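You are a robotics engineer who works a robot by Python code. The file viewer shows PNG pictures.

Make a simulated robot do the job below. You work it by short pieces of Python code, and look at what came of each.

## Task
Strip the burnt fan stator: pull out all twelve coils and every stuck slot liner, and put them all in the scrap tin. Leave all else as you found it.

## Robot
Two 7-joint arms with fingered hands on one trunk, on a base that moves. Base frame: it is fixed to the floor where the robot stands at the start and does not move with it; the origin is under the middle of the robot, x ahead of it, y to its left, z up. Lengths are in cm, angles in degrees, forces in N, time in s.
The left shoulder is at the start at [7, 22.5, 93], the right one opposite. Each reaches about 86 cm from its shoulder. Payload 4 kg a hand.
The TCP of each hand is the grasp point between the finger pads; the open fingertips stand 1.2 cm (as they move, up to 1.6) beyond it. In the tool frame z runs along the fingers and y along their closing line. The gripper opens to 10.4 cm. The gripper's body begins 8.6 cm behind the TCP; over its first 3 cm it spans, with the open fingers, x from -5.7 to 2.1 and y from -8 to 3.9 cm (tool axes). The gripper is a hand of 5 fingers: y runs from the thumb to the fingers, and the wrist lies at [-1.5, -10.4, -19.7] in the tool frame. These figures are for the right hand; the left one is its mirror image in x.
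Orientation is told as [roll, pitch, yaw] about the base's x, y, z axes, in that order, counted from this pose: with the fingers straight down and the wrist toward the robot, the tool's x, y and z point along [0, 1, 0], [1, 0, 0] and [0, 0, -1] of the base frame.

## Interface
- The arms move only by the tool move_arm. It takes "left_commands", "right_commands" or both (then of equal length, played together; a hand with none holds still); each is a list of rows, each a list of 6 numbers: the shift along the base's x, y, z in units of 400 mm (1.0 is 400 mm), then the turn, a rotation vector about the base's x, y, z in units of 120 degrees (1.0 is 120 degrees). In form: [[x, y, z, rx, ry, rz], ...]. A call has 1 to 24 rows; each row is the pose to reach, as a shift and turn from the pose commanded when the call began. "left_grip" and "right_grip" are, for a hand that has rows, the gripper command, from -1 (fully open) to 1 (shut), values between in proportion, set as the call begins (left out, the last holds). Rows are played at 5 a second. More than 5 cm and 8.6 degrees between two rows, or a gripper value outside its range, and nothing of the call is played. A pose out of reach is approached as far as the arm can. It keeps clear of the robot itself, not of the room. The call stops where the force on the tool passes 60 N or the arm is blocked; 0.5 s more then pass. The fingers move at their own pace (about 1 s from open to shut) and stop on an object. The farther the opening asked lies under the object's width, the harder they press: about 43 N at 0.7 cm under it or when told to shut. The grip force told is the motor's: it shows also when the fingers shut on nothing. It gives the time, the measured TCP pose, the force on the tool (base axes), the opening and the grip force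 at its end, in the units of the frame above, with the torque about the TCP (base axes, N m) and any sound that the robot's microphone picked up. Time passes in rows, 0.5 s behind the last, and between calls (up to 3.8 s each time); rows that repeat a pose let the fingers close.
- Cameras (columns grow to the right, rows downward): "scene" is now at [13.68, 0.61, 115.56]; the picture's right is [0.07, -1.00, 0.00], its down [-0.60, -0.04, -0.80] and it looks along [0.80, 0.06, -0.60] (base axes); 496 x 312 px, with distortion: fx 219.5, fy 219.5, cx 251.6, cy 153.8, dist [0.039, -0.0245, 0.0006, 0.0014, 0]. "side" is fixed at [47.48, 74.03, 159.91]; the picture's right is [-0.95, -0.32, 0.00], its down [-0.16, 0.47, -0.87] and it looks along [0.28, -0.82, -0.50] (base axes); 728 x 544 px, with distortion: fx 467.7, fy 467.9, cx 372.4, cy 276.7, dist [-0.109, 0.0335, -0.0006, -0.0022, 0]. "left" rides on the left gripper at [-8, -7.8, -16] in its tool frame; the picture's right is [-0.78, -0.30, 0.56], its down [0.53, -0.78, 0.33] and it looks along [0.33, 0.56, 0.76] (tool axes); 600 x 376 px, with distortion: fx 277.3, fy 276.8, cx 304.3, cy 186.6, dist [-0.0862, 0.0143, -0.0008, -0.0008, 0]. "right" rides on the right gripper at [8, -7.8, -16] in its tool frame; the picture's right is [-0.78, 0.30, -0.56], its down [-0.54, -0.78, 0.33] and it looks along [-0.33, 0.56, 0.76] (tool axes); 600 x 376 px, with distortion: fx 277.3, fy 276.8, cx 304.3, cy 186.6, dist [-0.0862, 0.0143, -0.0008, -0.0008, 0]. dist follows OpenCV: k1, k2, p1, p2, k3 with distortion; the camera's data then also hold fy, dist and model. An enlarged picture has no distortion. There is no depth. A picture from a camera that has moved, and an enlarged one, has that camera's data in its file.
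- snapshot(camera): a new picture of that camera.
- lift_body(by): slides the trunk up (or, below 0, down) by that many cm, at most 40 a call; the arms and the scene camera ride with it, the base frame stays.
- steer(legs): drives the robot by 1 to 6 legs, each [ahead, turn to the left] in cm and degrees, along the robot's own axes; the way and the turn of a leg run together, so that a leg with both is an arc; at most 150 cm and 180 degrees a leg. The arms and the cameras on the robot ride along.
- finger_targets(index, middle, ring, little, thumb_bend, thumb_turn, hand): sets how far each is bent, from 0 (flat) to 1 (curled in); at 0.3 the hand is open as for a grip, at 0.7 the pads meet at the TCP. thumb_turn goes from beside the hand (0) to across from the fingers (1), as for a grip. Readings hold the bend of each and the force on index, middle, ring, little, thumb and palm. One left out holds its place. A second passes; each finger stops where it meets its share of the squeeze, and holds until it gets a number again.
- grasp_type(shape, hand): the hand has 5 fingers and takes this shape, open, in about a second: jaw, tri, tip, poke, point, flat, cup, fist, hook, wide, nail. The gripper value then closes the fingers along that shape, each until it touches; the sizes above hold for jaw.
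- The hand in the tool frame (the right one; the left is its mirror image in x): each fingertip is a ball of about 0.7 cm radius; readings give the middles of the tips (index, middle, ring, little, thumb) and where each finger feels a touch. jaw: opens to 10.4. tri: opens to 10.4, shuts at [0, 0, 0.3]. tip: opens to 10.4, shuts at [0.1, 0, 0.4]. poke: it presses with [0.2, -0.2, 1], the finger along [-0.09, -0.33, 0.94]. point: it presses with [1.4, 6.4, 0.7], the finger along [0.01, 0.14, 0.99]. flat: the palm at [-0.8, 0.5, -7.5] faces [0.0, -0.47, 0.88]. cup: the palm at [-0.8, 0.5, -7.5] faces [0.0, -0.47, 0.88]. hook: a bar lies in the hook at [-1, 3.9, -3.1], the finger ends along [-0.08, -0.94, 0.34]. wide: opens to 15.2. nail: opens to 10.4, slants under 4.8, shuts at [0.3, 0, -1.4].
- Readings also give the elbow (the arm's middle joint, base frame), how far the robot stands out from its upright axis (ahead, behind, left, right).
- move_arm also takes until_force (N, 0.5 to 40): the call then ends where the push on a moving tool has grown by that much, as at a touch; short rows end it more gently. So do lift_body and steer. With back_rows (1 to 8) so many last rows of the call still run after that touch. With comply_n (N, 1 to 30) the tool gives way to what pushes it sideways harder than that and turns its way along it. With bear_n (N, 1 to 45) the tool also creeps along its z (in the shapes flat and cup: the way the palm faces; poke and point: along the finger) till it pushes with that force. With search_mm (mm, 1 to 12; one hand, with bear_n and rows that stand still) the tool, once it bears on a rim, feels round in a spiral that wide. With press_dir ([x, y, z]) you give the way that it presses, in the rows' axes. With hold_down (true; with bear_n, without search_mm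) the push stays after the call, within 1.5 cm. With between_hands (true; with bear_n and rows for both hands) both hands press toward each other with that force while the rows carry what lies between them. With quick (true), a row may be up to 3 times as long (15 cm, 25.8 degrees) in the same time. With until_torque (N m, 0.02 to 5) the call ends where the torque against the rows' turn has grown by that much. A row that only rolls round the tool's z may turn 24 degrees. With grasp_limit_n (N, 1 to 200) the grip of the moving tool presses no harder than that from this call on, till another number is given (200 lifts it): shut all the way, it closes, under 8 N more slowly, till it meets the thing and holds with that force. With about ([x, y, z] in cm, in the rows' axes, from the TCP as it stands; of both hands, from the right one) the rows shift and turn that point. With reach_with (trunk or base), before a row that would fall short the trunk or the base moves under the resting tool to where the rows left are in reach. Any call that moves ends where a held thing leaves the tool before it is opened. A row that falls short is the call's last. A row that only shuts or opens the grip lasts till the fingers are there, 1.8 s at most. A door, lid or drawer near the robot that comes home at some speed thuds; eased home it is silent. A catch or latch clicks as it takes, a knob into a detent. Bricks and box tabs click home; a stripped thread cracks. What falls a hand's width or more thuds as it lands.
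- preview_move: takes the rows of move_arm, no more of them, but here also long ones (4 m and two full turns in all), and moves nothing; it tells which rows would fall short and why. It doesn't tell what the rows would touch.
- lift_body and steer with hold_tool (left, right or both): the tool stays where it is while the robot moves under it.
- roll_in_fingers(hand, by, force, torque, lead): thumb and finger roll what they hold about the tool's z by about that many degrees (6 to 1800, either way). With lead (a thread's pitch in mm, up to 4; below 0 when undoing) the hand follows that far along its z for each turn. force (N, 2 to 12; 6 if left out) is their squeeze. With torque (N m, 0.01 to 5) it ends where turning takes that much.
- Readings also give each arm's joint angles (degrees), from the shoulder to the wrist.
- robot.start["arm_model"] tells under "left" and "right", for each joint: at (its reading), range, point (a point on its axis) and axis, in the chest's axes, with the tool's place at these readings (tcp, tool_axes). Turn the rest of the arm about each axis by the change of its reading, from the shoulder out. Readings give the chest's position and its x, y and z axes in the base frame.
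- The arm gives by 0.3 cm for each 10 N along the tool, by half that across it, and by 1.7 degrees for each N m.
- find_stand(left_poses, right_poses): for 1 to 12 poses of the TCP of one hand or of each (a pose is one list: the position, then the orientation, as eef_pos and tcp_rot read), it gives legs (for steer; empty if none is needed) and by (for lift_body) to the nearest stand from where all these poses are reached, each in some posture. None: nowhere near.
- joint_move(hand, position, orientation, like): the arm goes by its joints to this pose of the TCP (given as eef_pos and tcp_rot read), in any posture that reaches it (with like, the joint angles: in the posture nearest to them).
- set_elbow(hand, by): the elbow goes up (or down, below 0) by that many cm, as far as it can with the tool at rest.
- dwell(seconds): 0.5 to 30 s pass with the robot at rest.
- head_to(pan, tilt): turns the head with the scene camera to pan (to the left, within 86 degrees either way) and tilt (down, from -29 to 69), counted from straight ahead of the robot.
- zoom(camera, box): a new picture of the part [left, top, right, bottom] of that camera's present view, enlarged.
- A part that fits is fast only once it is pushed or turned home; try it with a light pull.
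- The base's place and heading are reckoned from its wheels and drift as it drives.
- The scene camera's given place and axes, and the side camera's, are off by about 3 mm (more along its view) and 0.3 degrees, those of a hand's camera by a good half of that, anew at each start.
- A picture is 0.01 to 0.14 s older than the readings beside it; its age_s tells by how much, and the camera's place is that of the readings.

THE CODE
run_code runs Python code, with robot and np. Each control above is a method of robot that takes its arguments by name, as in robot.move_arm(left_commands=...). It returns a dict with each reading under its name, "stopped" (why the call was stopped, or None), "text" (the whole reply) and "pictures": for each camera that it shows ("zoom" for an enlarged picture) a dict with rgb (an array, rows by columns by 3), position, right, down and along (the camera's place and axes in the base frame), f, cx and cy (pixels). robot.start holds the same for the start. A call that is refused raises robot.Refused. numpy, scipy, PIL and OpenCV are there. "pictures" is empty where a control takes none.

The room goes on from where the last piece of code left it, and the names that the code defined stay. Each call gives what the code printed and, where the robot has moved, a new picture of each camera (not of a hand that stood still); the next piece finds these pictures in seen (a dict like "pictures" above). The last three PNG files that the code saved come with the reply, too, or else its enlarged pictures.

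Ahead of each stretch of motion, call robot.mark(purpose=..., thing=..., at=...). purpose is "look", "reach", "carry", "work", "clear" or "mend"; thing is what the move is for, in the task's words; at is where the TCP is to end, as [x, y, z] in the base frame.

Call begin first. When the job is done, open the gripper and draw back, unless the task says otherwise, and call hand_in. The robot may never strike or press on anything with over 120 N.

Request:
begin()

```text
The code runs in /workdir/runs/start0.
t: 0.0
left_eef_pos: [52.98, 30.28, 77.87]
left_tcp_rot: [0.1, 0.0, 0.0]
left_wrist_force: [-0.4, 0.3, -1.2]
left_ft_torque: [-0.03, 0.0, 0.03]
left_grip_width: 10.36
left_grip_force: 0.2
left_shape: jaw
left_bend: [0.3, 0.3, 0.3, 0.3, 0.3, 0.97]
left_finger forces: [0.0, 0.0, 0.0, 0.0, 0.0, 0.1]
left_fingertips: [[-0.61, 5.76, 0.34], [1.12, 5.89, 0.43], [2.76, 5.97, -0.02], [4.3, 5.69, -1.89], [0.02, -5.86, 0.24]]
left_joint angles: [46.6, 54.0, -24.8, 116.7, 52.9, -95.5, 35.9]
left_elbow: [22.77, 48.49, 80.49]
right_eef_pos: [54.64, -25.25, 79.94]
right_tcp_rot: [0.1, 0.0, 0.0]
right_wrist_force: [0.0, 0.8, -0.2]
right_ft_torque: [-0.01, -0.03, -0.01]
right_grip_width: 10.34
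right_grip_force: 0.1
right_shape: jaw
right_bend: [0.3, 0.3, 0.3, 0.3, 0.3, 0.97]
right_finger forces: [0.0, 0.0, 0.0, 0.1, 0.1, 0.1]
right_fingertips: [[0.66, 5.83, 0.3], [-1.09, 5.91, 0.33], [-2.74, 5.84, 0.0], [-4.21, 5.66, -1.95], [0.06, -5.91, 0.17]]
right_joint angles: [60.3, 49.8, -38.4, 114.5, -126.7, 97.5, -136.6]
right_elbow: [27.01, -46.95, 83.46]
trunk travel left (down, up): [-42.5, 51.5]
robot x, y, heading: [0.34, -0.07, 0.2]
stands out: [62.2, 27.0, 56.9, 55.0]
chest position: [0.03, -0.04, 92.99]
chest axes: [[1.0, 0.0, -0.0001], [0.0, 1.0, 0.0], [0.0001, 0.0, 1.0]]
head pan, tilt: [4.0, 37.1]
at 0 s; pictures: scene, right, left, side
```

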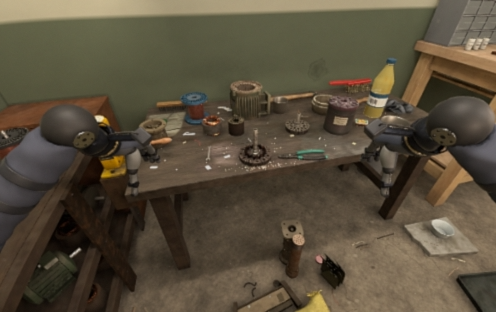

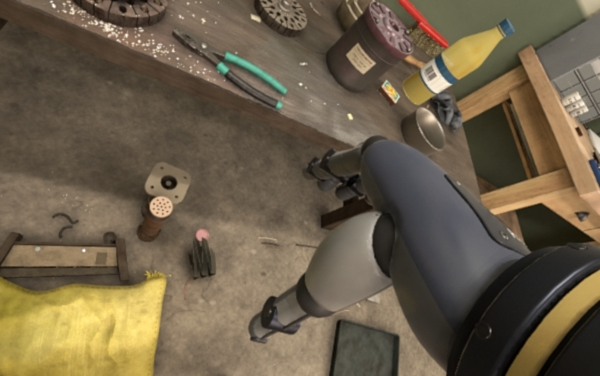

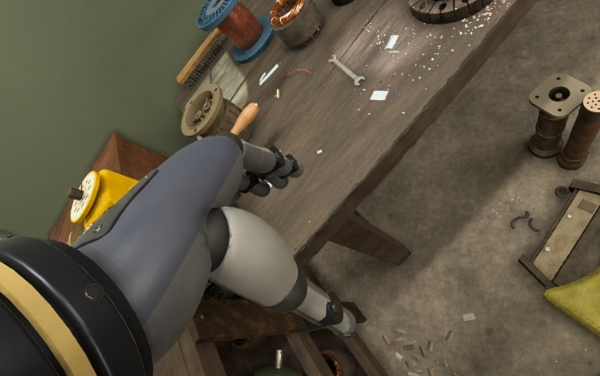

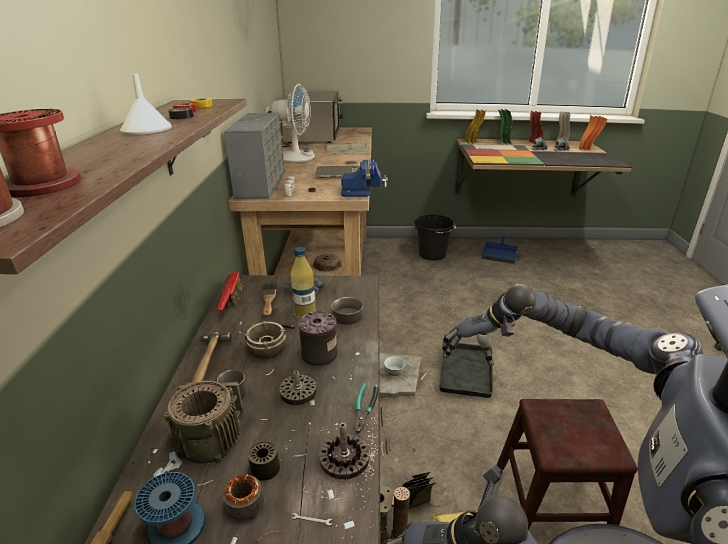

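```python
from PIL import Image
import cv2
def sv(p,name): Image.fromarray(p['rgb']).save(name)
def zoom(cam,box,name=None):
    r=robot.zoom(camera=cam,box=box)
    p=r['pictures']['zoom']
    if name: sv(p,name)
    return p
z1=zoom('scene',[215,120,295,180],'a.png')
z2=zoom('side',[300,400,400,490],'b.png')
z3=zoom('scene',[130,50,430,200],'c.png')
print(z1['rgb'].shape,{k:v for k,v in z1.items() if k!='rgb'})
print(robot.start.keys())
print(robot.start['arm_model'])
```

```text
(312, 496, 3) {'position': array([ 13.68,   0.61, 115.56]), 'right': array([ 0.0695, -0.9976,  0.    ]), 'down': array([-0.6016, -0.0419, -0.7977]), 'along': array([ 0.7958,  0.0554, -0.603 ]), 'f': 1140.5, 'cx': 230.5, 'cy': 175.5, 'age_s': 0.092}
dict_keys(['stopped', 'text', 't', 'left_eef_pos', 'left_tcp_rot', 'left_wrist_force', 'left_ft_torque', 'left_grip_width', 'left_grip_force', 'left_shape', 'left_bend', 'left_finger forces', 'left_fingertips', 'left_joint angles', 'left_elbow', 'right_eef_pos', 'right_tcp_rot', 'right_wrist_force', 'right_ft_torque', 'right_grip_width', 'right_grip_force', 'right_shape', 'right_bend', 'right_finger forces', 'right_fingertips', 'right_joint angles', 'right_elbow', 'trunk travel left (down, up)', 'robot x, y, heading', 'stands out', 'chest position', 'chest axes', 'head pan, tilt', 'pictures', 'arm_model'])
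{'left': {'at': [46.57, 54.03, -24.84, 116.68, 52.92, -95.49, 35.94], 'range': [[-66.0, 170.0], [-23.0, 147.0], [-147.0, 147.0], [2.0, 144.0], [-164.0, 164.0], [-115.0, 115.0], [-172.0, 172.0]], 'point': [[6.99, 15.5, 0.01], [6.99, 22.5, 0.01], [11.21, 30.51, -3.99], [22.81, 48.71, -12.46], [30.17, 44.15, -7.23], [42.53, 31.84, 4.61], [45.84, 31.84, 0.21]], 'axis': [[0.0, -1.0, 0.0], [0.6873, 0.0, 0.7264], [-0.4266, -0.8094, 0.4036], [0.2448, -0.533, -0.8099], [-0.5864, 0.5839, -0.5615], [-0.4684, -0.8099, -0.3531], [-0.6017, -0.0002, 0.7987]], 'slides': [False, False, False, False, False, False, False], 'tcp': [52.97, 30.34, -15.12], 'tool_axes': [[-0.0005, 1.0, -0.0001], [1.0, 0.0005, -0.0001], [-0.0001, -0.0001, -1.0]]}, 'right': {'at': [60.27, 49.8, -38.44, 114.49, -126.66, 97.48, -136.56], 'range': [[-66.0, 170.0], [-23.0, 147.0], [-147.0, 147.0], [2.0, 144.0], [-164.0, 164.0], [-115.0, 115.0], [-172.0, 172.0]], 'point': [[6.99, -15.5, 0.01], [6.99, -22.5, 0.01], [12.54, -30.06, -3.16], [27.08, -46.91, -9.66], [33.69, -41.2, -4.55], [44.16, -26.83, 6.78], [47.47, -26.83, 2.39]], 'axis': [[0.0, -1.0, 0.0], [-0.4958, 0.0, -0.8684], [0.5605, -0.7638, -0.32], [-0.2113, -0.5055, 0.8365], [0.4964, 0.6818, 0.5374], [-0.5493, 0.726, -0.4137], [0.6018, 0.0003, -0.7986]], 'slides': [False, False, False, False, False, False, False], 'tcp': [54.6, -25.32, -12.94], 'tool_axes': [[-0.0002, 1.0, 0.0002], [1.0, 0.0002, 0.0], [0.0, 0.0002, -1.0]]}}
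at 0 s; pictures: a.png, b.png, c.png
```

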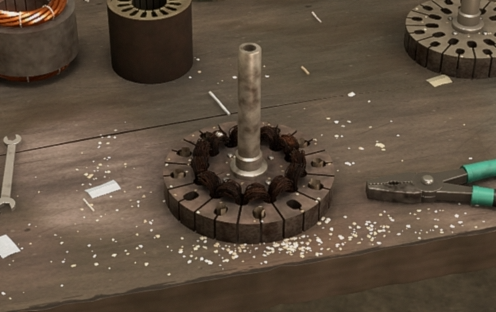

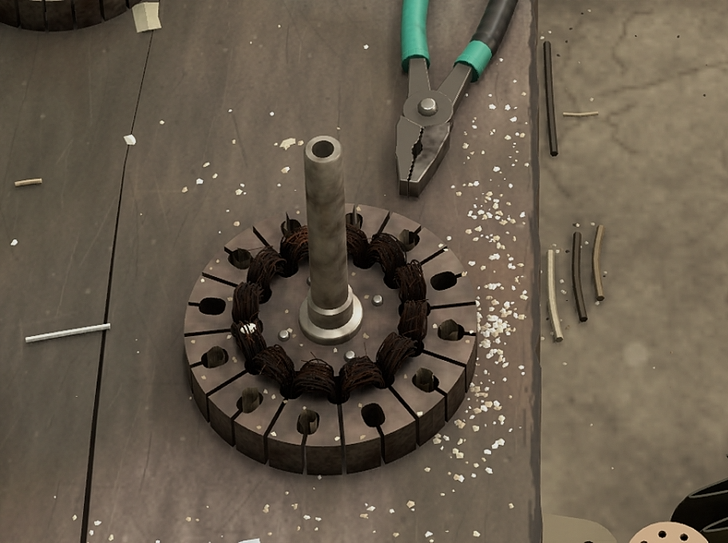

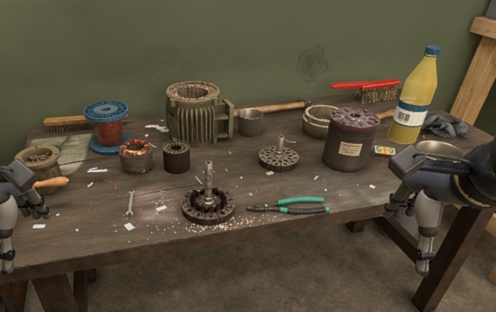

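```python
z4=zoom('side',[312,428,378,484],'a.png')
z5=zoom('scene',[234,136,276,170],'b.png')
z6=zoom('side',[200,250,400,400],'c.png')
for z in (z4,z5,z6): print(z['rgb'].shape,{k:v for k,v in z.items() if k!='rgb'})
```

```text
(543, 728, 3) {'position': array([ 47.48,  74.03, 159.91]), 'right': array([-0.9471, -0.3209,  0.    ]), 'down': array([-0.1594,  0.4704, -0.8679]), 'along': array([ 0.2785, -0.822 , -0.4967]), 'f': 4300.1, 'cx': 619.3, 'cy': -1407.2, 'age_s': 0.116}
(312, 496, 3) {'position': array([ 13.68,   0.61, 115.56]), 'right': array([ 0.0695, -0.9976,  0.    ]), 'down': array([-0.6016, -0.0419, -0.7977]), 'along': array([ 0.7958,  0.0554, -0.603 ]), 'f': 2009.0, 'cx': 217.2, 'cy': 162.9, 'age_s': 0.092}
(543, 728, 3) {'position': array([ 47.48,  74.03, 159.91]), 'right': array([-0.9471, -0.3209,  0.    ]), 'down': array([-0.1594,  0.4704, -0.8679]), 'along': array([ 0.2785, -0.822 , -0.4967]), 'f': 1660.8, 'cx': 626.4, 'cy': 95.8, 'age_s': 0.116}
at 0 s; pictures: a.png, b.png, c.png
```

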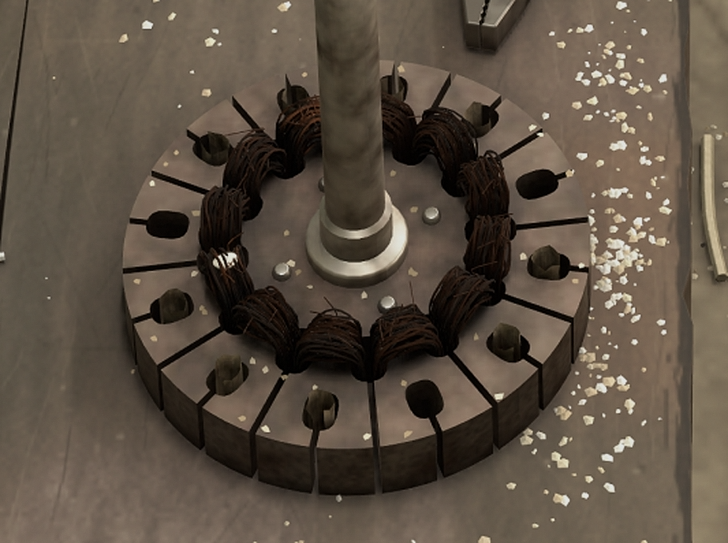

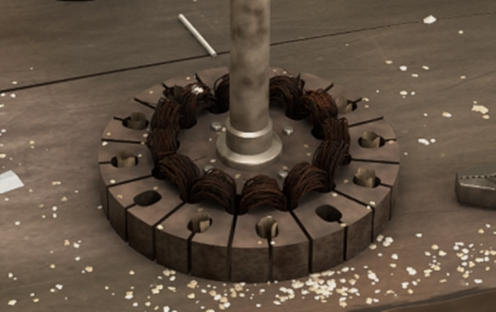

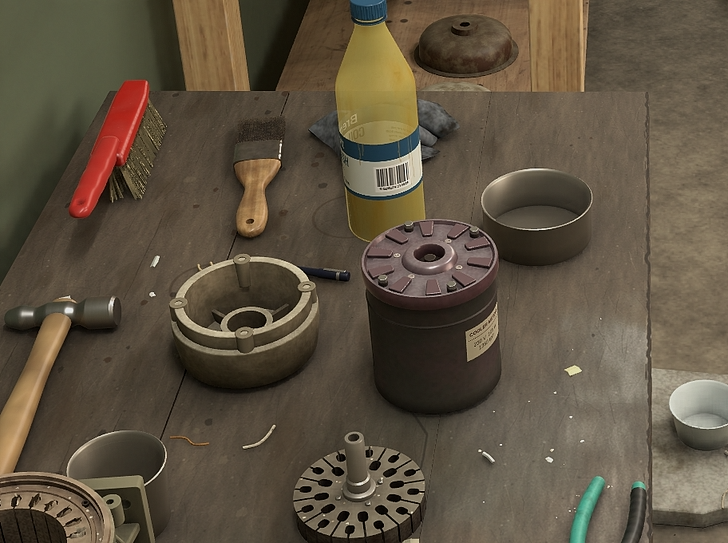

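```python
z7=zoom('side',[320,285,375,335],'a.png')
z8=zoom('side',[205,358,260,408],'b.png')
z9=zoom('scene',[255,80,315,125],'c.png')
for z in (z7,z8,z9): print(z['rgb'].shape,{k:v for k,v in z.items() if k!='rgb'})
```

```text
(543, 728, 3) {'position': array([ 47.48,  74.03, 159.91]), 'right': array([-0.9471, -0.3209,  0.    ]), 'down': array([-0.1594,  0.4704, -0.8679]), 'along': array([ 0.2785, -0.822 , -0.4967]), 'f': 5065.3, 'cx': 634.3, 'cy': -89.9, 'age_s': 0.116}
(543, 728, 3) {'position': array([ 47.48,  74.03, 159.91]), 'right': array([-0.9471, -0.3209,  0.    ]), 'down': array([-0.1594,  0.4704, -0.8679]), 'along': array([ 0.2785, -0.822 , -0.4967]), 'f': 4874.4, 'cx': 1843.6, 'cy': -854.3, 'age_s': 0.116}
(312, 496, 3) {'position': array([ 13.68,   0.61, 115.56]), 'right': array([ 0.0695, -0.9976,  0.    ]), 'down': array([-0.6016, -0.0419, -0.7977]), 'along': array([ 0.7958,  0.0554, -0.603 ]), 'f': 1523.5, 'cx': 17.4, 'cy': 510.4, 'age_s': 0.092}
at 0 s; pictures: a.png, b.png, c.png
```

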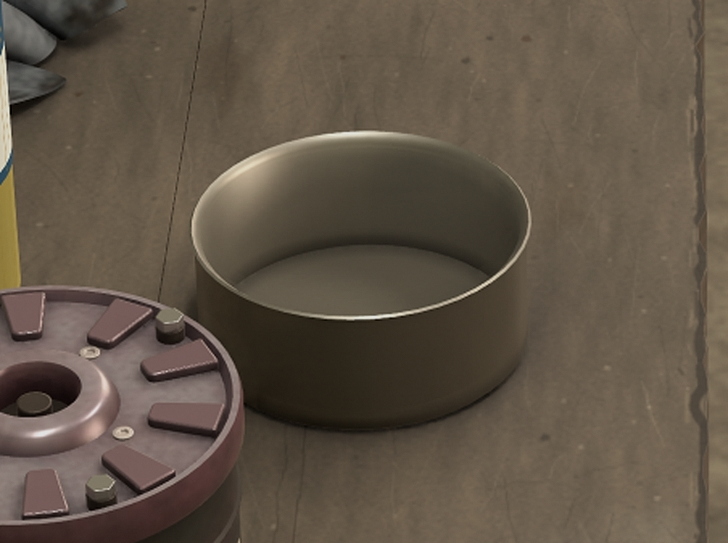

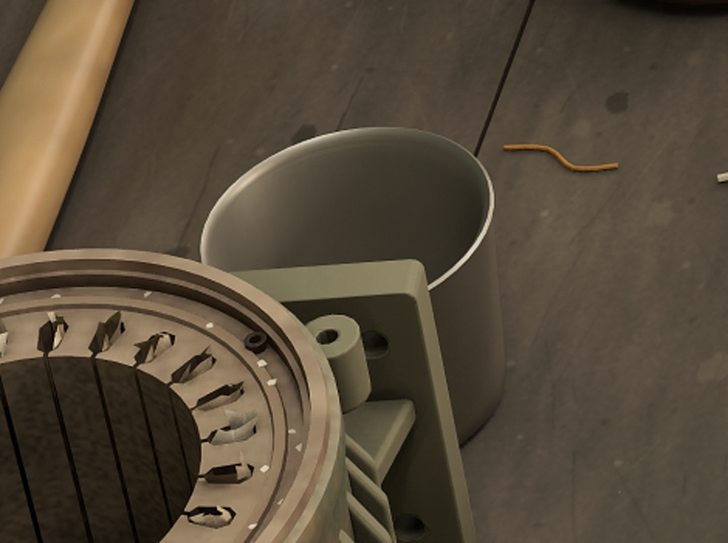

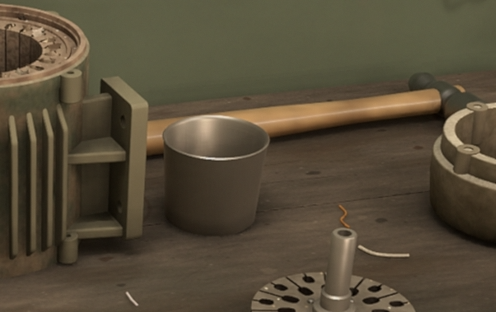

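```python
z10=zoom('right',[380,85,470,165],'a.png')
z11=zoom('right',[60,0,300,130],'b.png')
z12=zoom('side',[80,250,440,544],'c.png')
for z in (z10,z11,z12): print(z['rgb'].shape,{k:v for k,v in z.items() if k!='rgb'})
```

```text
(377, 600, 3) {'position': array([ 46.76, -17.23,  95.94]), 'right': array([ 0.2965, -0.7772,  0.555 ]), 'down': array([-0.7771, -0.5342, -0.3329]), 'along': array([ 0.5551, -0.3326, -0.7623]), 'f': 1237.0, 'cx': -256.5, 'cy': 473.8, 'age_s': 0.105}
(377, 600, 3) {'position': array([ 46.76, -17.23,  95.94]), 'right': array([ 0.2965, -0.7772,  0.555 ]), 'down': array([-0.7771, -0.5342, -0.3329]), 'along': array([ 0.5551, -0.3326, -0.7623]), 'f': 627.8, 'cx': 609.6, 'cy': 485.8, 'age_s': 0.105}
(543, 728, 3) {'position': array([ 47.48,  74.03, 159.91]), 'right': array([-0.9471, -0.3209,  0.    ]), 'down': array([-0.1594,  0.4704, -0.8679]), 'along': array([ 0.2785, -0.822 , -0.4967]), 'f': 810.1, 'cx': 572.6, 'cy': 47.6, 'age_s': 0.116}
at 0 s; pictures: a.png, b.png, c.png
```

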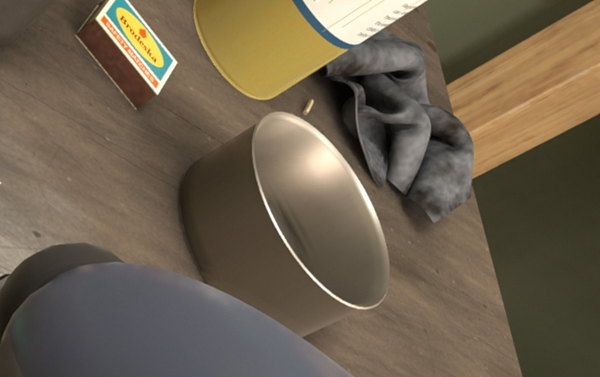

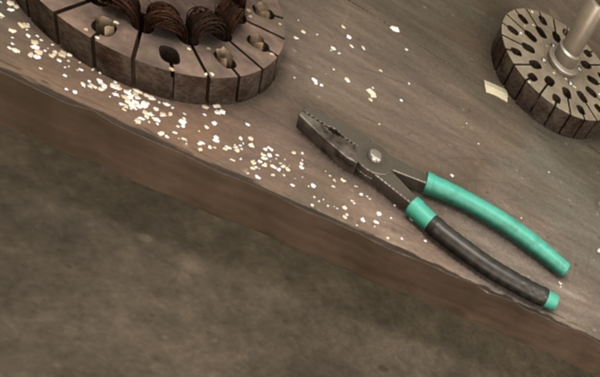

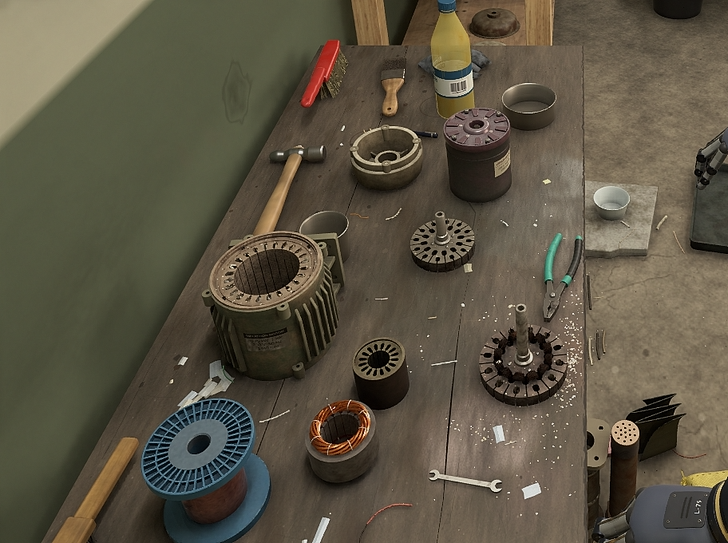

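```python
def ray(p,u,v):
    if 'dist' in p and p['dist'] is not None:
        K=np.array([[p['f'],0,p['cx']],[0,p.get('fy',p['f']),p['cy']],[0,0,1.]])
        x,y=cv2.undistortPoints(np.array([[[u,v]]],float),K,np.array(p['dist'],float))[0,0]
    else:
        x=(u-p['cx'])/p['f']; y=(v-p['cy'])/p['f']
    d=np.array(p['right'])*x+np.array(p['down'])*y+np.array(p['along'])
    return np.array(p['position'],float),d/np.linalg.norm(d)
def tri(*obs):
    A=np.zeros((3,3));b=np.zeros(3);rs=[]
    for p,u,v in obs:
        o,d=ray(p,u,v);M=np.eye(3)-np.outer(d,d);A+=M;b+=M@o;rs.append((o,M))
    X=np.linalg.solve(A,b)
    return X.round(2),[round(float(np.linalg.norm(M@(X-o))),2) for o,M in rs]
def onz(p,u,v,z):
    o,d=ray(p,u,v);return o+d*(z-o[2])/d[2]
def proj(p,X):
    X=np.atleast_2d(np.array(X,float))-np.array(p['position'])
    c=np.stack([X@np.array(p['right']),X@np.array(p['down']),X@np.array(p['along'])],1)
    if 'dist' in p and p['dist'] is not None:
        K=np.array([[p['f'],0,p['cx']],[0,p.get('fy',p['f']),p['cy']],[0,0,1.]])
        return cv2.projectPoints(c,np.zeros(3),np.zeros(3),K,np.array(p['dist'],float))[0][:,0]
    return np.stack([p['cx']+p['f']*c[:,0]/c[:,2],p['cy']+p['f']*c[:,1]/c[:,2]],1)
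print('shaft top',tri((z1,250,47.5),(z2,323,149)))
print('plier pivot',tri((z1,428,179),(z2,427,104),(z11,375,155)))
print('white stick ends',tri((z1,209,92),(z2,27,339)),tri((z1,229,114),(z2,110,326)))
print('small stator shaft',tri((z9,344,233),(z6,354,437)))
print('tumbler rim',tri((z9,216,136),(z8,348,220)))
print('tin rim',tri((z10,320,210),(z7,361,224)))
print({k:v for k,v in robot.start['pictures']['scene'].items() if k!='rgb'})
```

```text
shaft top (array([78.5 ,  4.  , 76.82]), [0.27, 0.27])
plier pivot (array([78.63, -8.54, 66.51]), [0.4, 0.17, 0.26])
white stick ends (array([90.76,  7.89, 65.24]), [0.27, 0.27]) (array([87.8 ,  6.08, 65.16]), [0.3, 0.3])
small stator shaft (array([ 99.54, -13.32,  72.62]), [0.26, 0.26])
tumbler rim (array([116.48,  -6.15,  71.37]), [0.32, 0.32])
tin rim (array([100.04, -53.36,  69.26]), [0.18, 0.18])
{'position': array([ 13.68,   0.61, 115.56]), 'right': array([ 0.0695, -0.9976,  0.    ]), 'down': array([-0.6016, -0.0419, -0.7977]), 'along': array([ 0.7958,  0.0554, -0.603 ]), 'f': 219.5, 'cx': 251.6, 'cy': 153.8, 'fy': 219.5, 'dist': array([ 0.039 , -0.0245,  0.0006,  0.0014,  0.    ]), 'model': 'radial', 'age_s': 0.092}
at 0 s; pictures: none, as the robot has not moved
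```

```python
za=zoom('scene',[0,80,200,210],'a.png')
zb=zoom('scene',[180,190,400,312],'b.png')
zc=zoom('side',[360,330,728,544],'c.png')
S0=robot.start['pictures']['scene'];D0=robot.start['pictures']['side']
for n,(u,v) in dict(sack=(316,291),board1=(283,282),board2=(237,304),cyl=(292,275),blk=(333,286),legL=(183,267),legR=(386,218),tray=(458,276),slab=(440,254)).items():
    print(n,onz(S0,u,v,0).round(1))
for n,(u,v) in dict(fl=(126,196),fm=(250,177),fr=(360,156)).items():
    print(n,onz(S0,u,v,65).round(1))
for n,(u,v) in dict(fr=(379,276),fm=(380,400),fl=(381,540),br=(235,276)).items():
    print(n,onz(D0,u,v,65).round(1))
```

```text
sack [ 60.7 -26.7   0. ]
board1 [ 63.5 -11.3   0. ]
board2 [52.7 10.   0. ]
cyl [ 67.1 -15.9   0. ]
blk [ 63.5 -35.2  -0. ]
legL [67.2 39.9 -0. ]
legR [105.9 -76.8  -0. ]
tray [ 72.7 -98.3   0. ]
slab [ 84.1 -96.    0. ]
fl [56.7 41.7 65. ]
fm [67.5  4.9 65. ]
fr [ 81.9 -35.2  65. ]
fr [ 98.3 -84.5  65. ]
fm [ 76.3 -17.6  65. ]
fl [63.3 21.6 65. ]
br [154.6 -65.4  65. ]
at 0 s; pictures: a.png, b.png, c.png
```

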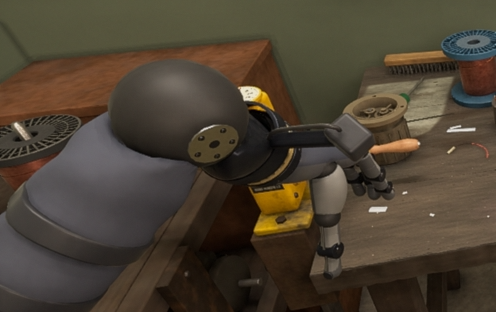

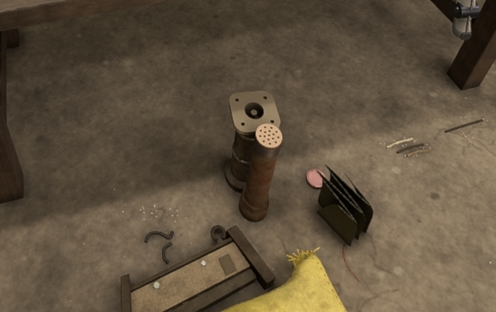

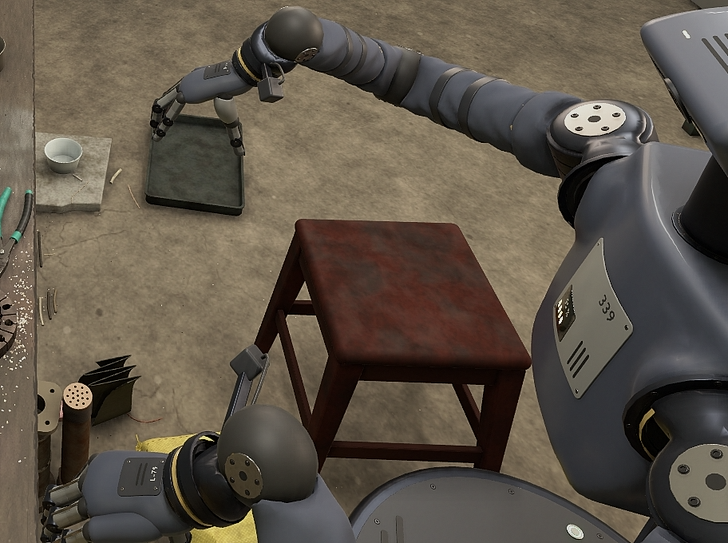

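```python
def topdown(p,z,x0,x1,y0,y1,s=4,grid=10):
    xs=np.arange(x1,x0,-1/s);ys=np.arange(y1,y0,-1/s)
    Y,X=np.meshgrid(ys,xs)
    P=np.stack([X.ravel(),Y.ravel(),np.full(X.size,z)],1)
    Q=P-np.array(p['position']);dep=Q@np.array(p['along'])
    uv=proj(p,P).astype(np.float32)
    rr=np.hypot(Q@np.array(p['right']),Q@np.array(p['down']))/np.maximum(dep,1e-3)
    uv[(dep<1)|(rr>1.7)]=-10
    im=cv2.remap(p['rgb'],uv[:,0].reshape(X.shape),uv[:,1].reshape(X.shape),cv2.INTER_CUBIC)
    im=np.ascontiguousarray(im)
    if grid:
        for x in np.arange(np.ceil(x0/grid)*grid,x1,grid):
            r=int((x1-x)*s);cv2.line(im,(0,r),(im.shape[1],r),(0,200,255),1) if False else None
            cv2.putText(im,'%g'%x,(0,r+4),0,0.35,(255,255,0),1)
            for y in np.arange(np.ceil(y0/grid)*grid,y1,grid):
                c=int((y1-y)*s);cv2.circle(im,(c,r),1,(0,255,255),-1)
        for y in np.arange(np.ceil(y0/grid)*grid,y1,grid):
            c=int((y1-y)*s);cv2.putText(im,'%g'%y,(c-8,10),0,0.35,(255,255,0),1)
    return im
R0=robot.start['pictures']['right'];L0=robot.start['pictures']['left']
a=np.hstack([topdown(p,2,-10,110,-100,60,3) for p in (R0,L0)])
b=np.hstack([topdown(p,2,-10,110,-100,60,3) for p in (S0,D0)])
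Image.fromarray(np.vstack([a,b])).save('a.png')
Image.fromarray(topdown(D0,65,50,150,-90,40,7)).save('b.png')
for n,(u,v) in dict(a=(521,400),b=(603,400),c=(636,470),d=(537,472)).items():
    print(n,[onz(D0,u,v,z).round(1) for z in (40,45)])
```

```text
a [array([ 35.7, -57.3,  40. ]), array([ 36.2, -51.8,  45. ])]
b [array([  6.6, -66.1,  40. ]), array([  8.3, -60.2,  45. ])]
c [array([ -1.2, -36.6,  40. ]), array([  0.8, -32. ,  45. ])]
d [array([ 28.8, -27.2,  40. ]), array([ 29.6, -23. ,  45. ])]
at 0 s; pictures: a.png, b.png
```

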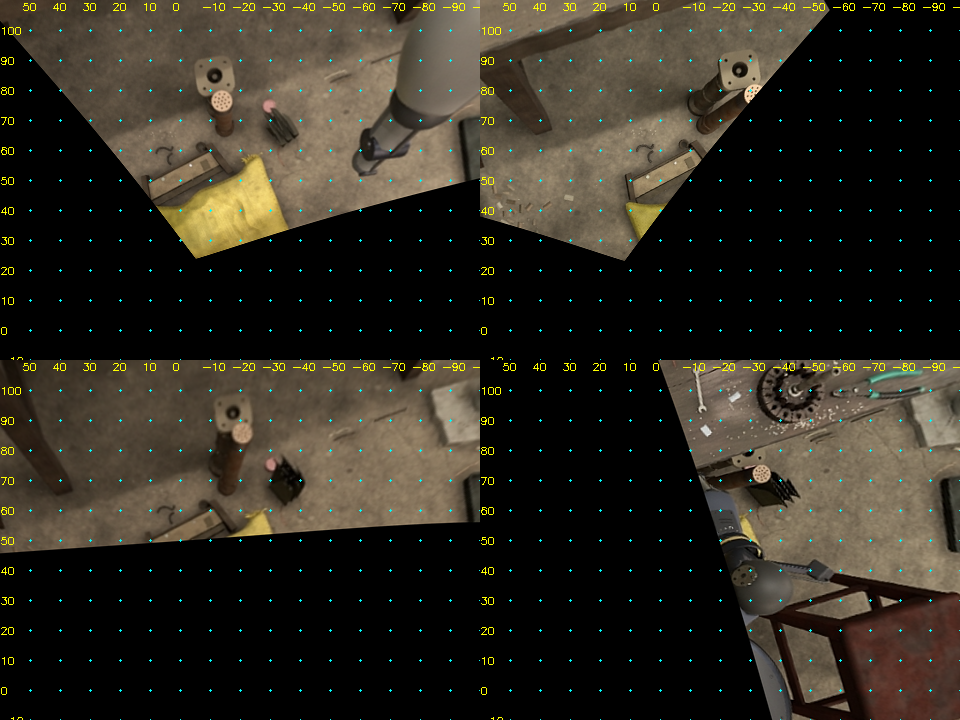

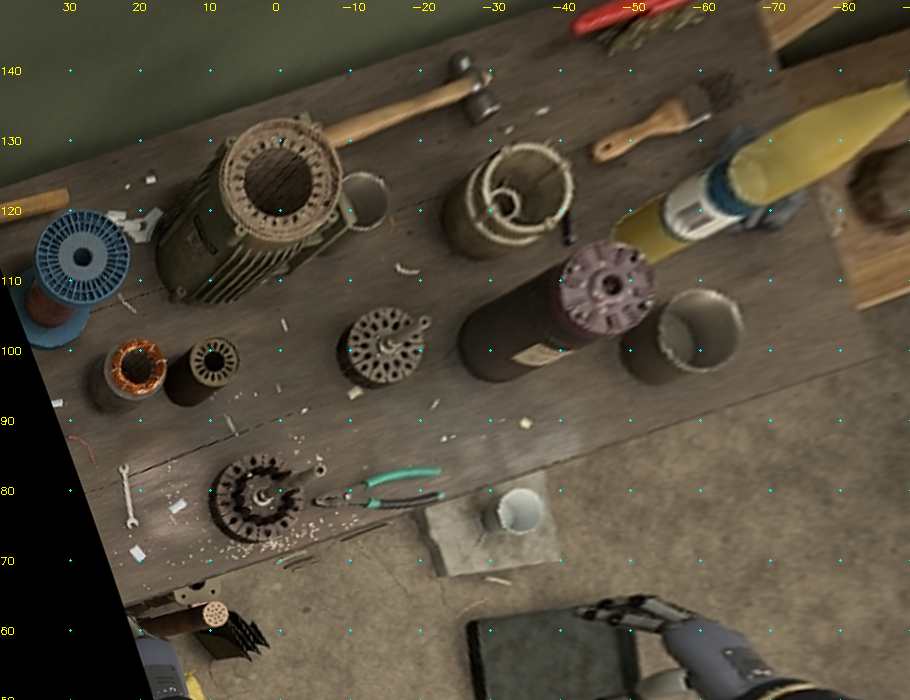

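```python
robot.mark(purpose='look',thing='floor in front of the base',at=[54.64,-25.25,79.94])
r=robot.head_to(pan=-8,tilt=69)
print(r['text'])
S1=r['pictures']['scene'] if 'scene' in r['pictures'] else robot.snapshot(camera='scene')['pictures']['scene']
Image.fromarray(S1['rgb']).resize((992,624),Image.LANCZOS).save('a.png')
Image.fromarray(topdown(S1,1,-10,110,-100,70,5)).save('b.png')
```

```text
t: 1.4
left_eef_pos: [52.98, 30.28, 77.87]
left_tcp_rot: [0.1, 0.0, 0.0]
left_wrist_force: [0.7, -0.2, -0.9]
left_ft_torque: [0.0, 0.0, -0.03]
left_grip_width: 10.36
left_grip_force: 0.0
left_shape: jaw
left_bend: [0.3, 0.3, 0.3, 0.3, 0.3, 0.97]
left_finger forces: [0.0, 0.0, 0.0, 0.1, 0.1, 0.1]
left_fingertips: [[-0.61, 5.76, 0.34], [1.12, 5.89, 0.43], [2.76, 5.97, -0.02], [4.3, 5.69, -1.89], [0.02, -5.86, 0.24]]
left_joint angles: [46.6, 54.0, -24.8, 116.7, 52.9, -95.5, 35.9]
left_elbow: [22.77, 48.49, 80.49]
right_eef_pos: [54.64, -25.25, 79.94]
right_tcp_rot: [0.1, 0.0, 0.0]
right_wrist_force: [0.8, -0.3, -0.2]
right_ft_torque: [-0.01, -0.02, 0.01]
right_grip_width: 10.34
right_grip_force: 0.2
right_shape: jaw
right_bend: [0.3, 0.3, 0.3, 0.3, 0.3, 0.97]
right_finger forces: [0.1, 0.0, 0.0, 0.0, 0.0, 0.0]
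right_fingertips: [[0.66, 5.83, 0.3], [-1.09, 5.91, 0.33], [-2.74, 5.84, 0.0], [-4.21, 5.66, -1.95], [0.06, -5.91, 0.17]]
right_joint angles: [60.3, 49.8, -38.4, 114.5, -126.7, 97.5, -136.6]
right_elbow: [27.01, -46.95, 83.46]
trunk travel left (down, up): [-42.5, 51.5]
robot x, y, heading: [0.34, -0.07, 0.2]
stands out: [62.2, 27.0, 56.9, 55.0]
chest position: [0.03, -0.04, 92.99]
chest axes: [[1.0, 0.0, -0.0002], [0.0, 1.0, 0.0], [0.0002, 0.0, 1.0]]
head pan, tilt: [-8.0, 68.8]
at 1 s; pictures: scene, side, a.png, b.png
```

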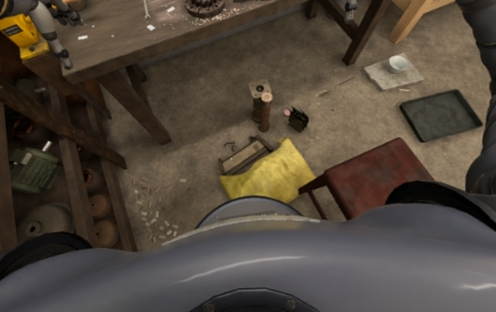

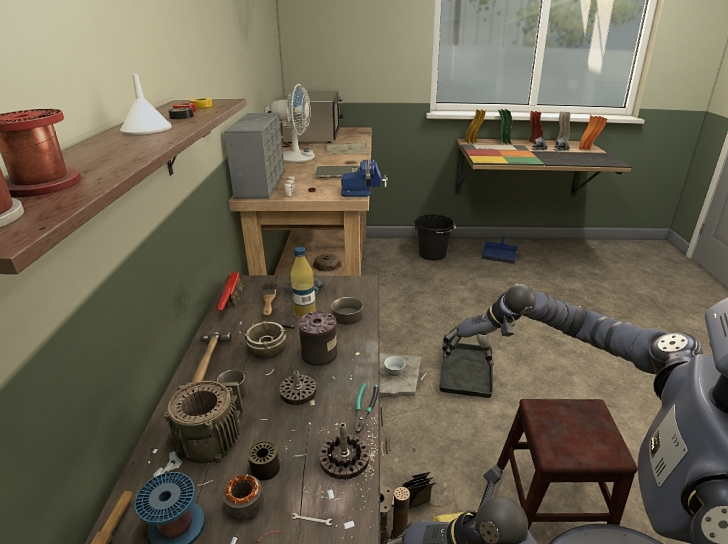

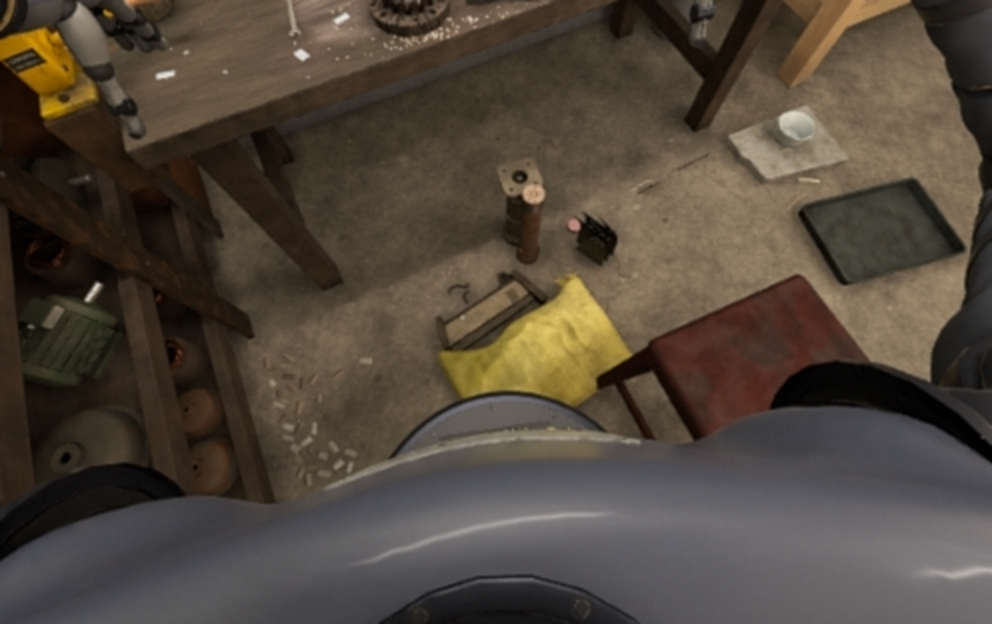

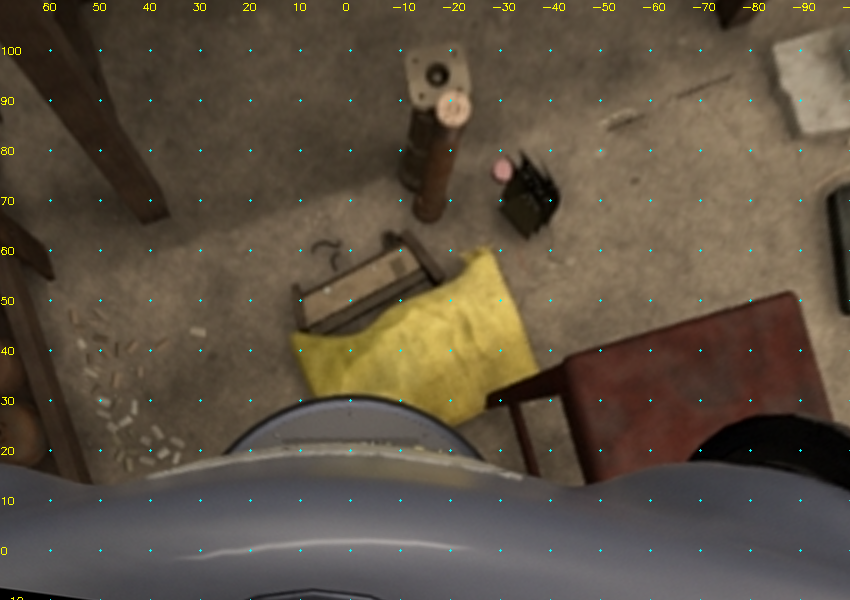

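```python
print('stool FL',tri((S1,325.5,170),(D0,537,473)),'FR',tri((S1,400,137.5),(D0,521,400)))
zd=zoom('side',[425,270,545,380],'a.png')
ze=zoom('left',[170,60,290,160],'b.png')
zf=zoom('scene',[200,120,360,230],'c.png')
print('foot',onz(S1,299,191,0).round(1))
for pitch in (0,-20,-35):
    print(pitch,robot.find_stand(right_poses=[[100,-53.4,73,0,pitch,-25],[78.5,0.5,68,0,0,0]],left_poses=[[78.5,9,68,0,0,0]]))
```

```text
stool FL (array([ 28.82, -28.82,  38.23]), [0.54, 0.54]) FR (array([ 35.99, -55.66,  41.92]), [0.35, 0.35])
foot [ 30.  -27.9   0. ]
0 {'stopped': None, 'text': 'legs: None\nby: None', 'legs': None, 'by': None, 'pictures': {}}
-20 {'stopped': None, 'text': 'legs: None\nby: None', 'legs': None, 'by': None, 'pictures': {}}
-35 {'stopped': None, 'text': 'legs: None\nby: None', 'legs': None, 'by': None, 'pictures': {}}
at 1 s; pictures: scene, side, a.png, b.png, c.png
```

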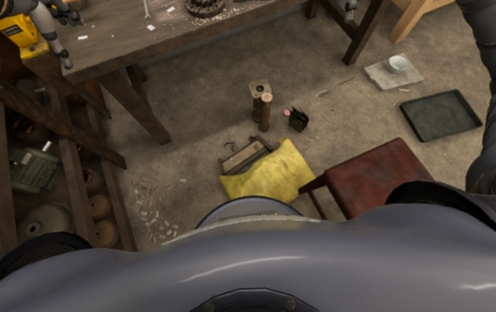

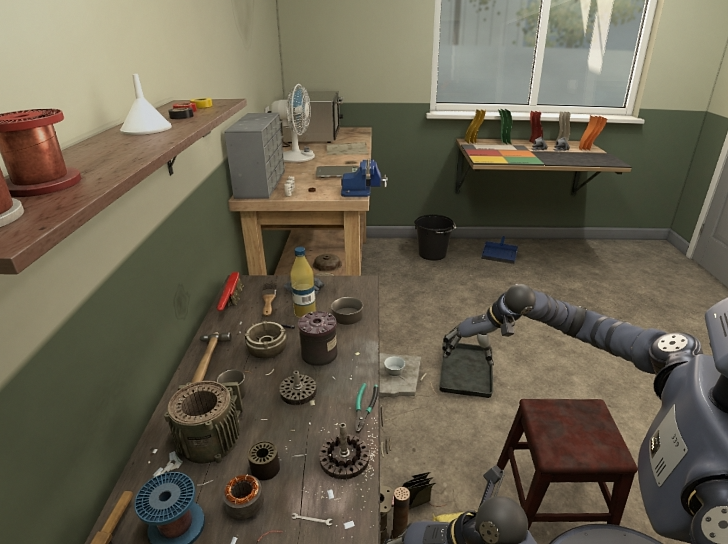

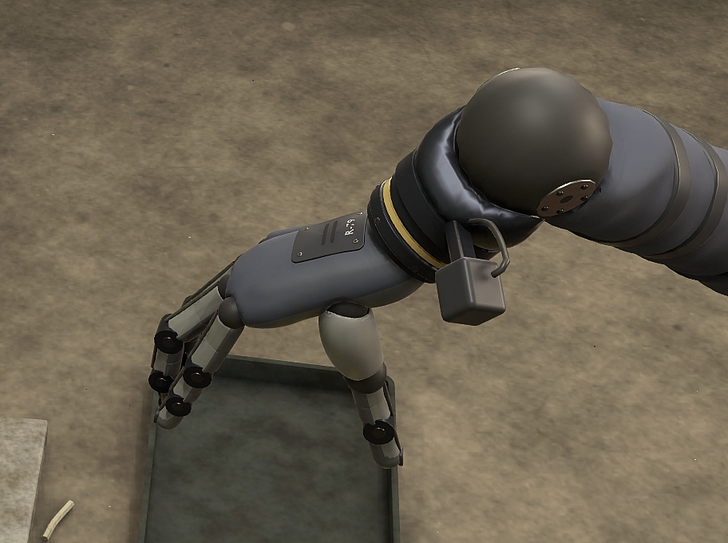

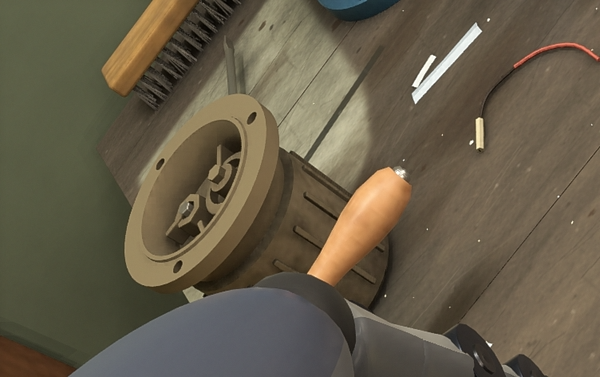

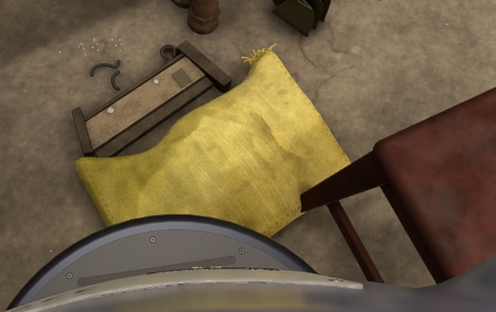

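```python
from scipy.spatial.transform import Rotation as Rot
from scipy.optimize import least_squares
im=Image.fromarray(S0['rgb']).resize((1488,936),Image.LANCZOS);im=np.array(im)
f=onz(S1,125,167,0);print(f)
for z in range(0,101,10):
    u,v=proj(S0,[f[0],f[1],z])[0]*3+1
    cv2.circle(im,(int(u),int(v)),3,(0,255,255),-1);cv2.putText(im,str(z),(int(u)+5,int(v)),0,0.5,(0,255,255),1)
Image.fromarray(im[200:,:700]).save('a.png')
zg=zoom('scene',[0,0,200,260],'b.png')
zh=zoom('left',[0,100,440,376],'c.png')
AM=robot.start['arm_model']
def fk(side,q,full=False):
    m=AM[side];R=np.eye(3);t=np.zeros(3);pts=[]
    for i in range(7):
        a=np.array(m['axis'][i]);p=np.array(m['point'][i])
        pts.append(R@p+t)
        Ri=Rot.from_rotvec(a/np.linalg.norm(a)*np.radians(q[i]-m['at'][i])).as_matrix()
        t=R@(p-Ri@p)+t;R=R@Ri
    P=R@np.array(m['tcp'])+t;T=R@np.array(m['tool_axes']).T
    return (P,T,pts) if full else (P,T)
R_0=np.array([[0,1,0],[1,0,0],[0,0,-1.]]).T
def rpy2R(rpy): return Rot.from_euler('xyz',rpy,degrees=True).as_matrix()@R_0
def R2rpy(R): return Rot.from_matrix(R@R_0.T).as_euler('xyz',degrees=True)
print(fk('right',AM['right']['at']))
```

```text
[55.38181651 60.50337764  0.        ]
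(array([ 54.6 , -25.32, -12.94]), array([[-2.e-04,  1.e+00,  0.e+00],
       [ 1.e+00,  2.e-04,  2.e-04],
       [ 2.e-04,  0.e+00, -1.e+00]]))
at 1 s; pictures: a.png, b.png, c.png
```

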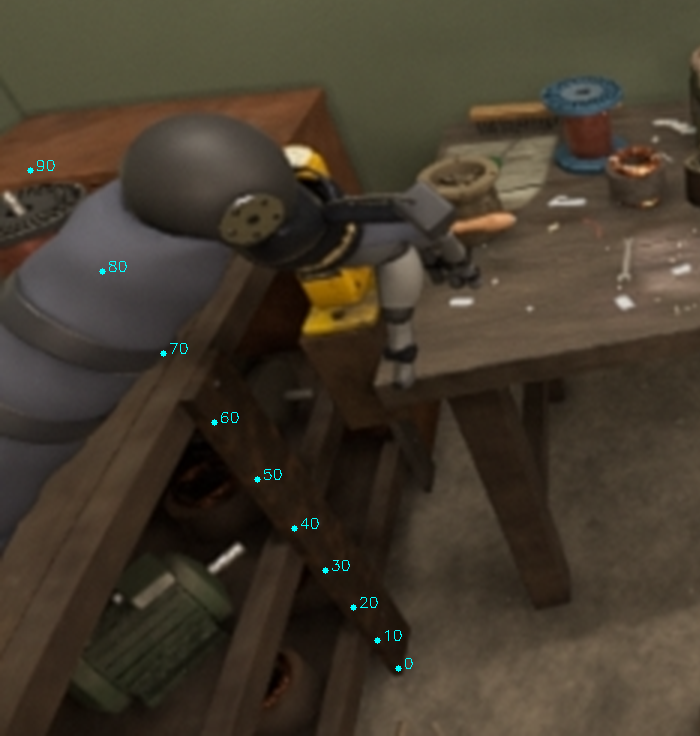

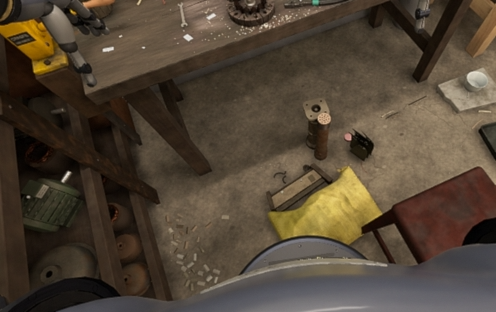

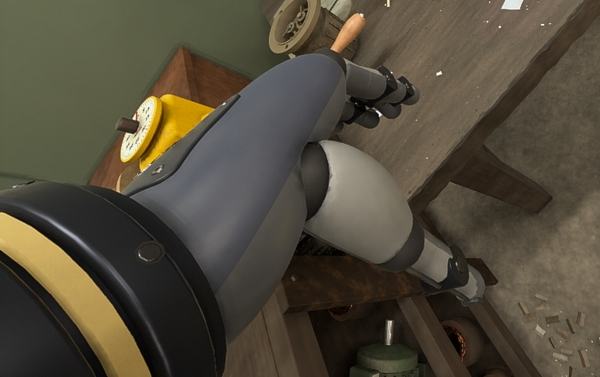

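```python
def rotv(a,ang):
    c,s=np.cos(ang),np.sin(ang);x,y,z=a
    K=np.array([[0,-z,y],[z,0,-x],[-y,x,0]]);return np.eye(3)+s*K+(1-c)*K@K
_AM={s:dict(a=[np.array(a)/np.linalg.norm(a) for a in AM[s]['axis']],p=[np.array(p) for p in AM[s]['point']],at=np.array(AM[s]['at']),rg=np.array(AM[s]['range']),tcp=np.array(AM[s]['tcp']),T=np.array(AM[s]['tool_axes']).T) for s in AM}
def fkj(side,q):
    m=_AM[side];R=np.eye(3);t=np.zeros(3);pts=[];ax=[]
    for i in range(7):
        pts.append(R@m['p'][i]+t);ax.append(R@m['a'][i])
        Ri=rotv(m['a'][i],np.radians(q[i]-m['at'][i]))
        t=R@(m['p'][i]-Ri@m['p'][i])+t;R=R@Ri
    P=R@m['tcp']+t;T=R@m['T'];pts=np.array(pts);ax=np.array(ax)
    J=np.vstack([np.cross(ax,P-pts).T,ax.T*20])
    return P,T,J,pts
def ik(side,P,T,q0,chest,margin=4,it=80):
    c,h=chest;Rc=rotv([0,0,1],np.radians(h));P=Rc.T@(np.array(P)-c);T=Rc.T@T
    m=_AM[side];q=np.array(q0,float);lo=m['rg'][:,0]+margin;hi=m['rg'][:,1]-margin
    for k in range(it):
        p,t,J,pts=fkj(side,q)
        e=np.r_[P-p,Rot.from_matrix(T@t.T).as_rotvec()*20]
        n=np.linalg.norm(e)
        if n<0.02:break
        if n>8:e*=8/n
        w=np.ones(7)
        for _ in range(3):
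            Jw=J*w;dq=np.degrees(w*(Jw.T@np.linalg.solve(Jw@Jw.T+2*np.eye(6),e)))
            bad=((q<=lo+1e-6)&(dq<0))|((q>=hi-1e-6)&(dq>0))
            if not bad.any():break
            w[bad]=0
        q=np.clip(q+dq,lo,hi)
    return q,n,pts@Rc.T+c
qR=AM['right']['at'];qL=AM['left']['at']
for h in (0,10,20,30):
  for zc in (93,):
    ch=(np.array([16,1,zc]),h)
    ok=[]
    q=qR
    for yaw in range(0,200,10):
        q,n,_=ik('right',[78.5,4,68],rpy2R([0,0,yaw]),q,ch)
        if n<0.1: ok.append(yaw)
    q=qR
    for yaw in range(-10,-150,-10):
        q,n,_=ik('right',[78.5,4,68],rpy2R([0,0,yaw]),q,ch)
        if n<0.1: ok.append(yaw)
    tin=[(p,round(ik('right',[99.5,-53,73],rpy2R([0,p,-25]),qR,ch)[1],1)) for p in (-10,-20,-30,-40,-50)]
    okl=[y for y in range(-120,60,15) if ik('left',[77,9,68],rpy2R([0,0,y]),qL,ch)[1]<0.1]
    print(h,zc,min(ok),max(ok),tin,okl)
```

```text
0 93 -70 50 [(-10, np.float64(3.8)), (-20, np.float64(1.8)), (-30, np.float64(0.2)), (-40, np.float64(0.4)), (-50, np.float64(1.8))] [-120, -105, -90, -75, -60, -45, -30, -15, 0, 15, 30, 45]
10 93 -110 50 [(-10, np.float64(1.7)), (-20, np.float64(0.0)), (-30, np.float64(0.0)), (-40, np.float64(1.4)), (-50, np.float64(2.4))] [-105, -90, -75, -60, -45, -30, -15, 0, 15, 30, 45]
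20 93 -140 50 [(-10, np.float64(0.4)), (-20, np.float64(0.0)), (-30, np.float64(0.0)), (-40, np.float64(1.2)), (-50, np.float64(1.9))] [-90, -75, -60, -45, -30, -15, 0, 15, 30, 45]
30 93 -140 60 [(-10, np.float64(0.0)), (-20, np.float64(0.0)), (-30, np.float64(0.0)), (-40, np.float64(0.5)), (-50, np.float64(3.6))] [-60, -45, -30, -15, 0, 15]
at 1 s; pictures: none, as the robot has not moved
```

```python
print('dial',tri((S0,100,119),(L0,84,197)))
print('handle',tri((S0,171,140),(L0,255,104)))
print('pump',tri((S0,153,125),(L0,202,110)))
print('yellow base corner',tri((zg,37,72),(za,263,233)))
print('tin ', [onz(z7,u,v,69.6).round(2) for u,v in ((192,232),(531,215),(365,131),(358,319))])
print('motor top',tri((z3,354,116),(z6,429,255)))
print('bottle top',tri((z3,433,47),(D0,299,248)))
```

```text
dial (array([62.4 , 44.05, 87.41]), [0.5, 0.5])
handle (array([79.23, 34.9 , 70.93]), [0.18, 0.18])
pump (array([87.52, 44.96, 71.87]), [0.01, 0.01])
yellow base corner (array([57.19, 46.09, 71.8 ]), [0.28, 0.28])
tin  [array([104.93, -51.01,  69.6 ]), array([ 94.9 , -55.47,  69.6 ]), array([101.86, -58.5 ,  69.6 ]), array([ 98.04, -48.11,  69.6 ])]
motor top (array([100.55, -30.36,  78.26]), [0.23, 0.23])
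bottle top (array([115.6 , -50.75,  90.93]), [0.11, 0.11])
at 1 s; pictures: none, as the robot has not moved
```

```python
print('post foot',onz(S1,110,118,0).round(1), onz(S0,144,229,0).round(1))
for z in (55,60,65,70,75,80,85,90):
    print(z,'base corner',onz(zg,37,72,z).round(1),'dial',onz(S0,100,119,z).round(1),onz(L0,84,197,z).round(1))
zoom('left',[40,140,160,250],'a.png')
zoom('scene',[0,0,100,110],'b.png')
```

```text
post foot [86.7 70.9  0. ] [87.5 70.2  0. ]
55 base corner [76.7 66.3 55. ] dial [120.5  94.9  55. ] [142.3 148.6  55. ]
60 base corner [70.9 60.3 60. ] dial [111.7  87.2  60. ] [129.8 132.3  60. ]
65 base corner [65.  54.4 65. ] dial [102.9  79.4  65. ] [117.3 116.   65. ]
70 base corner [59.1 48.5 70. ] dial [94.1 71.6 70. ] [104.8  99.7  70. ]
75 base corner [53.3 42.5 75. ] dial [85.2 63.8 75. ] [92.3 83.4 75. ]
80 base corner [47.4 36.6 80. ] dial [76.4 56.  80. ] [79.7 67.2 80. ]
85 base corner [41.6 30.7 85. ] dial [67.6 48.2 85. ] [67.2 50.9 85. ]
90 base corner [35.7 24.7 90. ] dial [58.8 40.4 90. ] [54.7 34.6 90. ]
at 1 s; pictures: a.png, b.png
```

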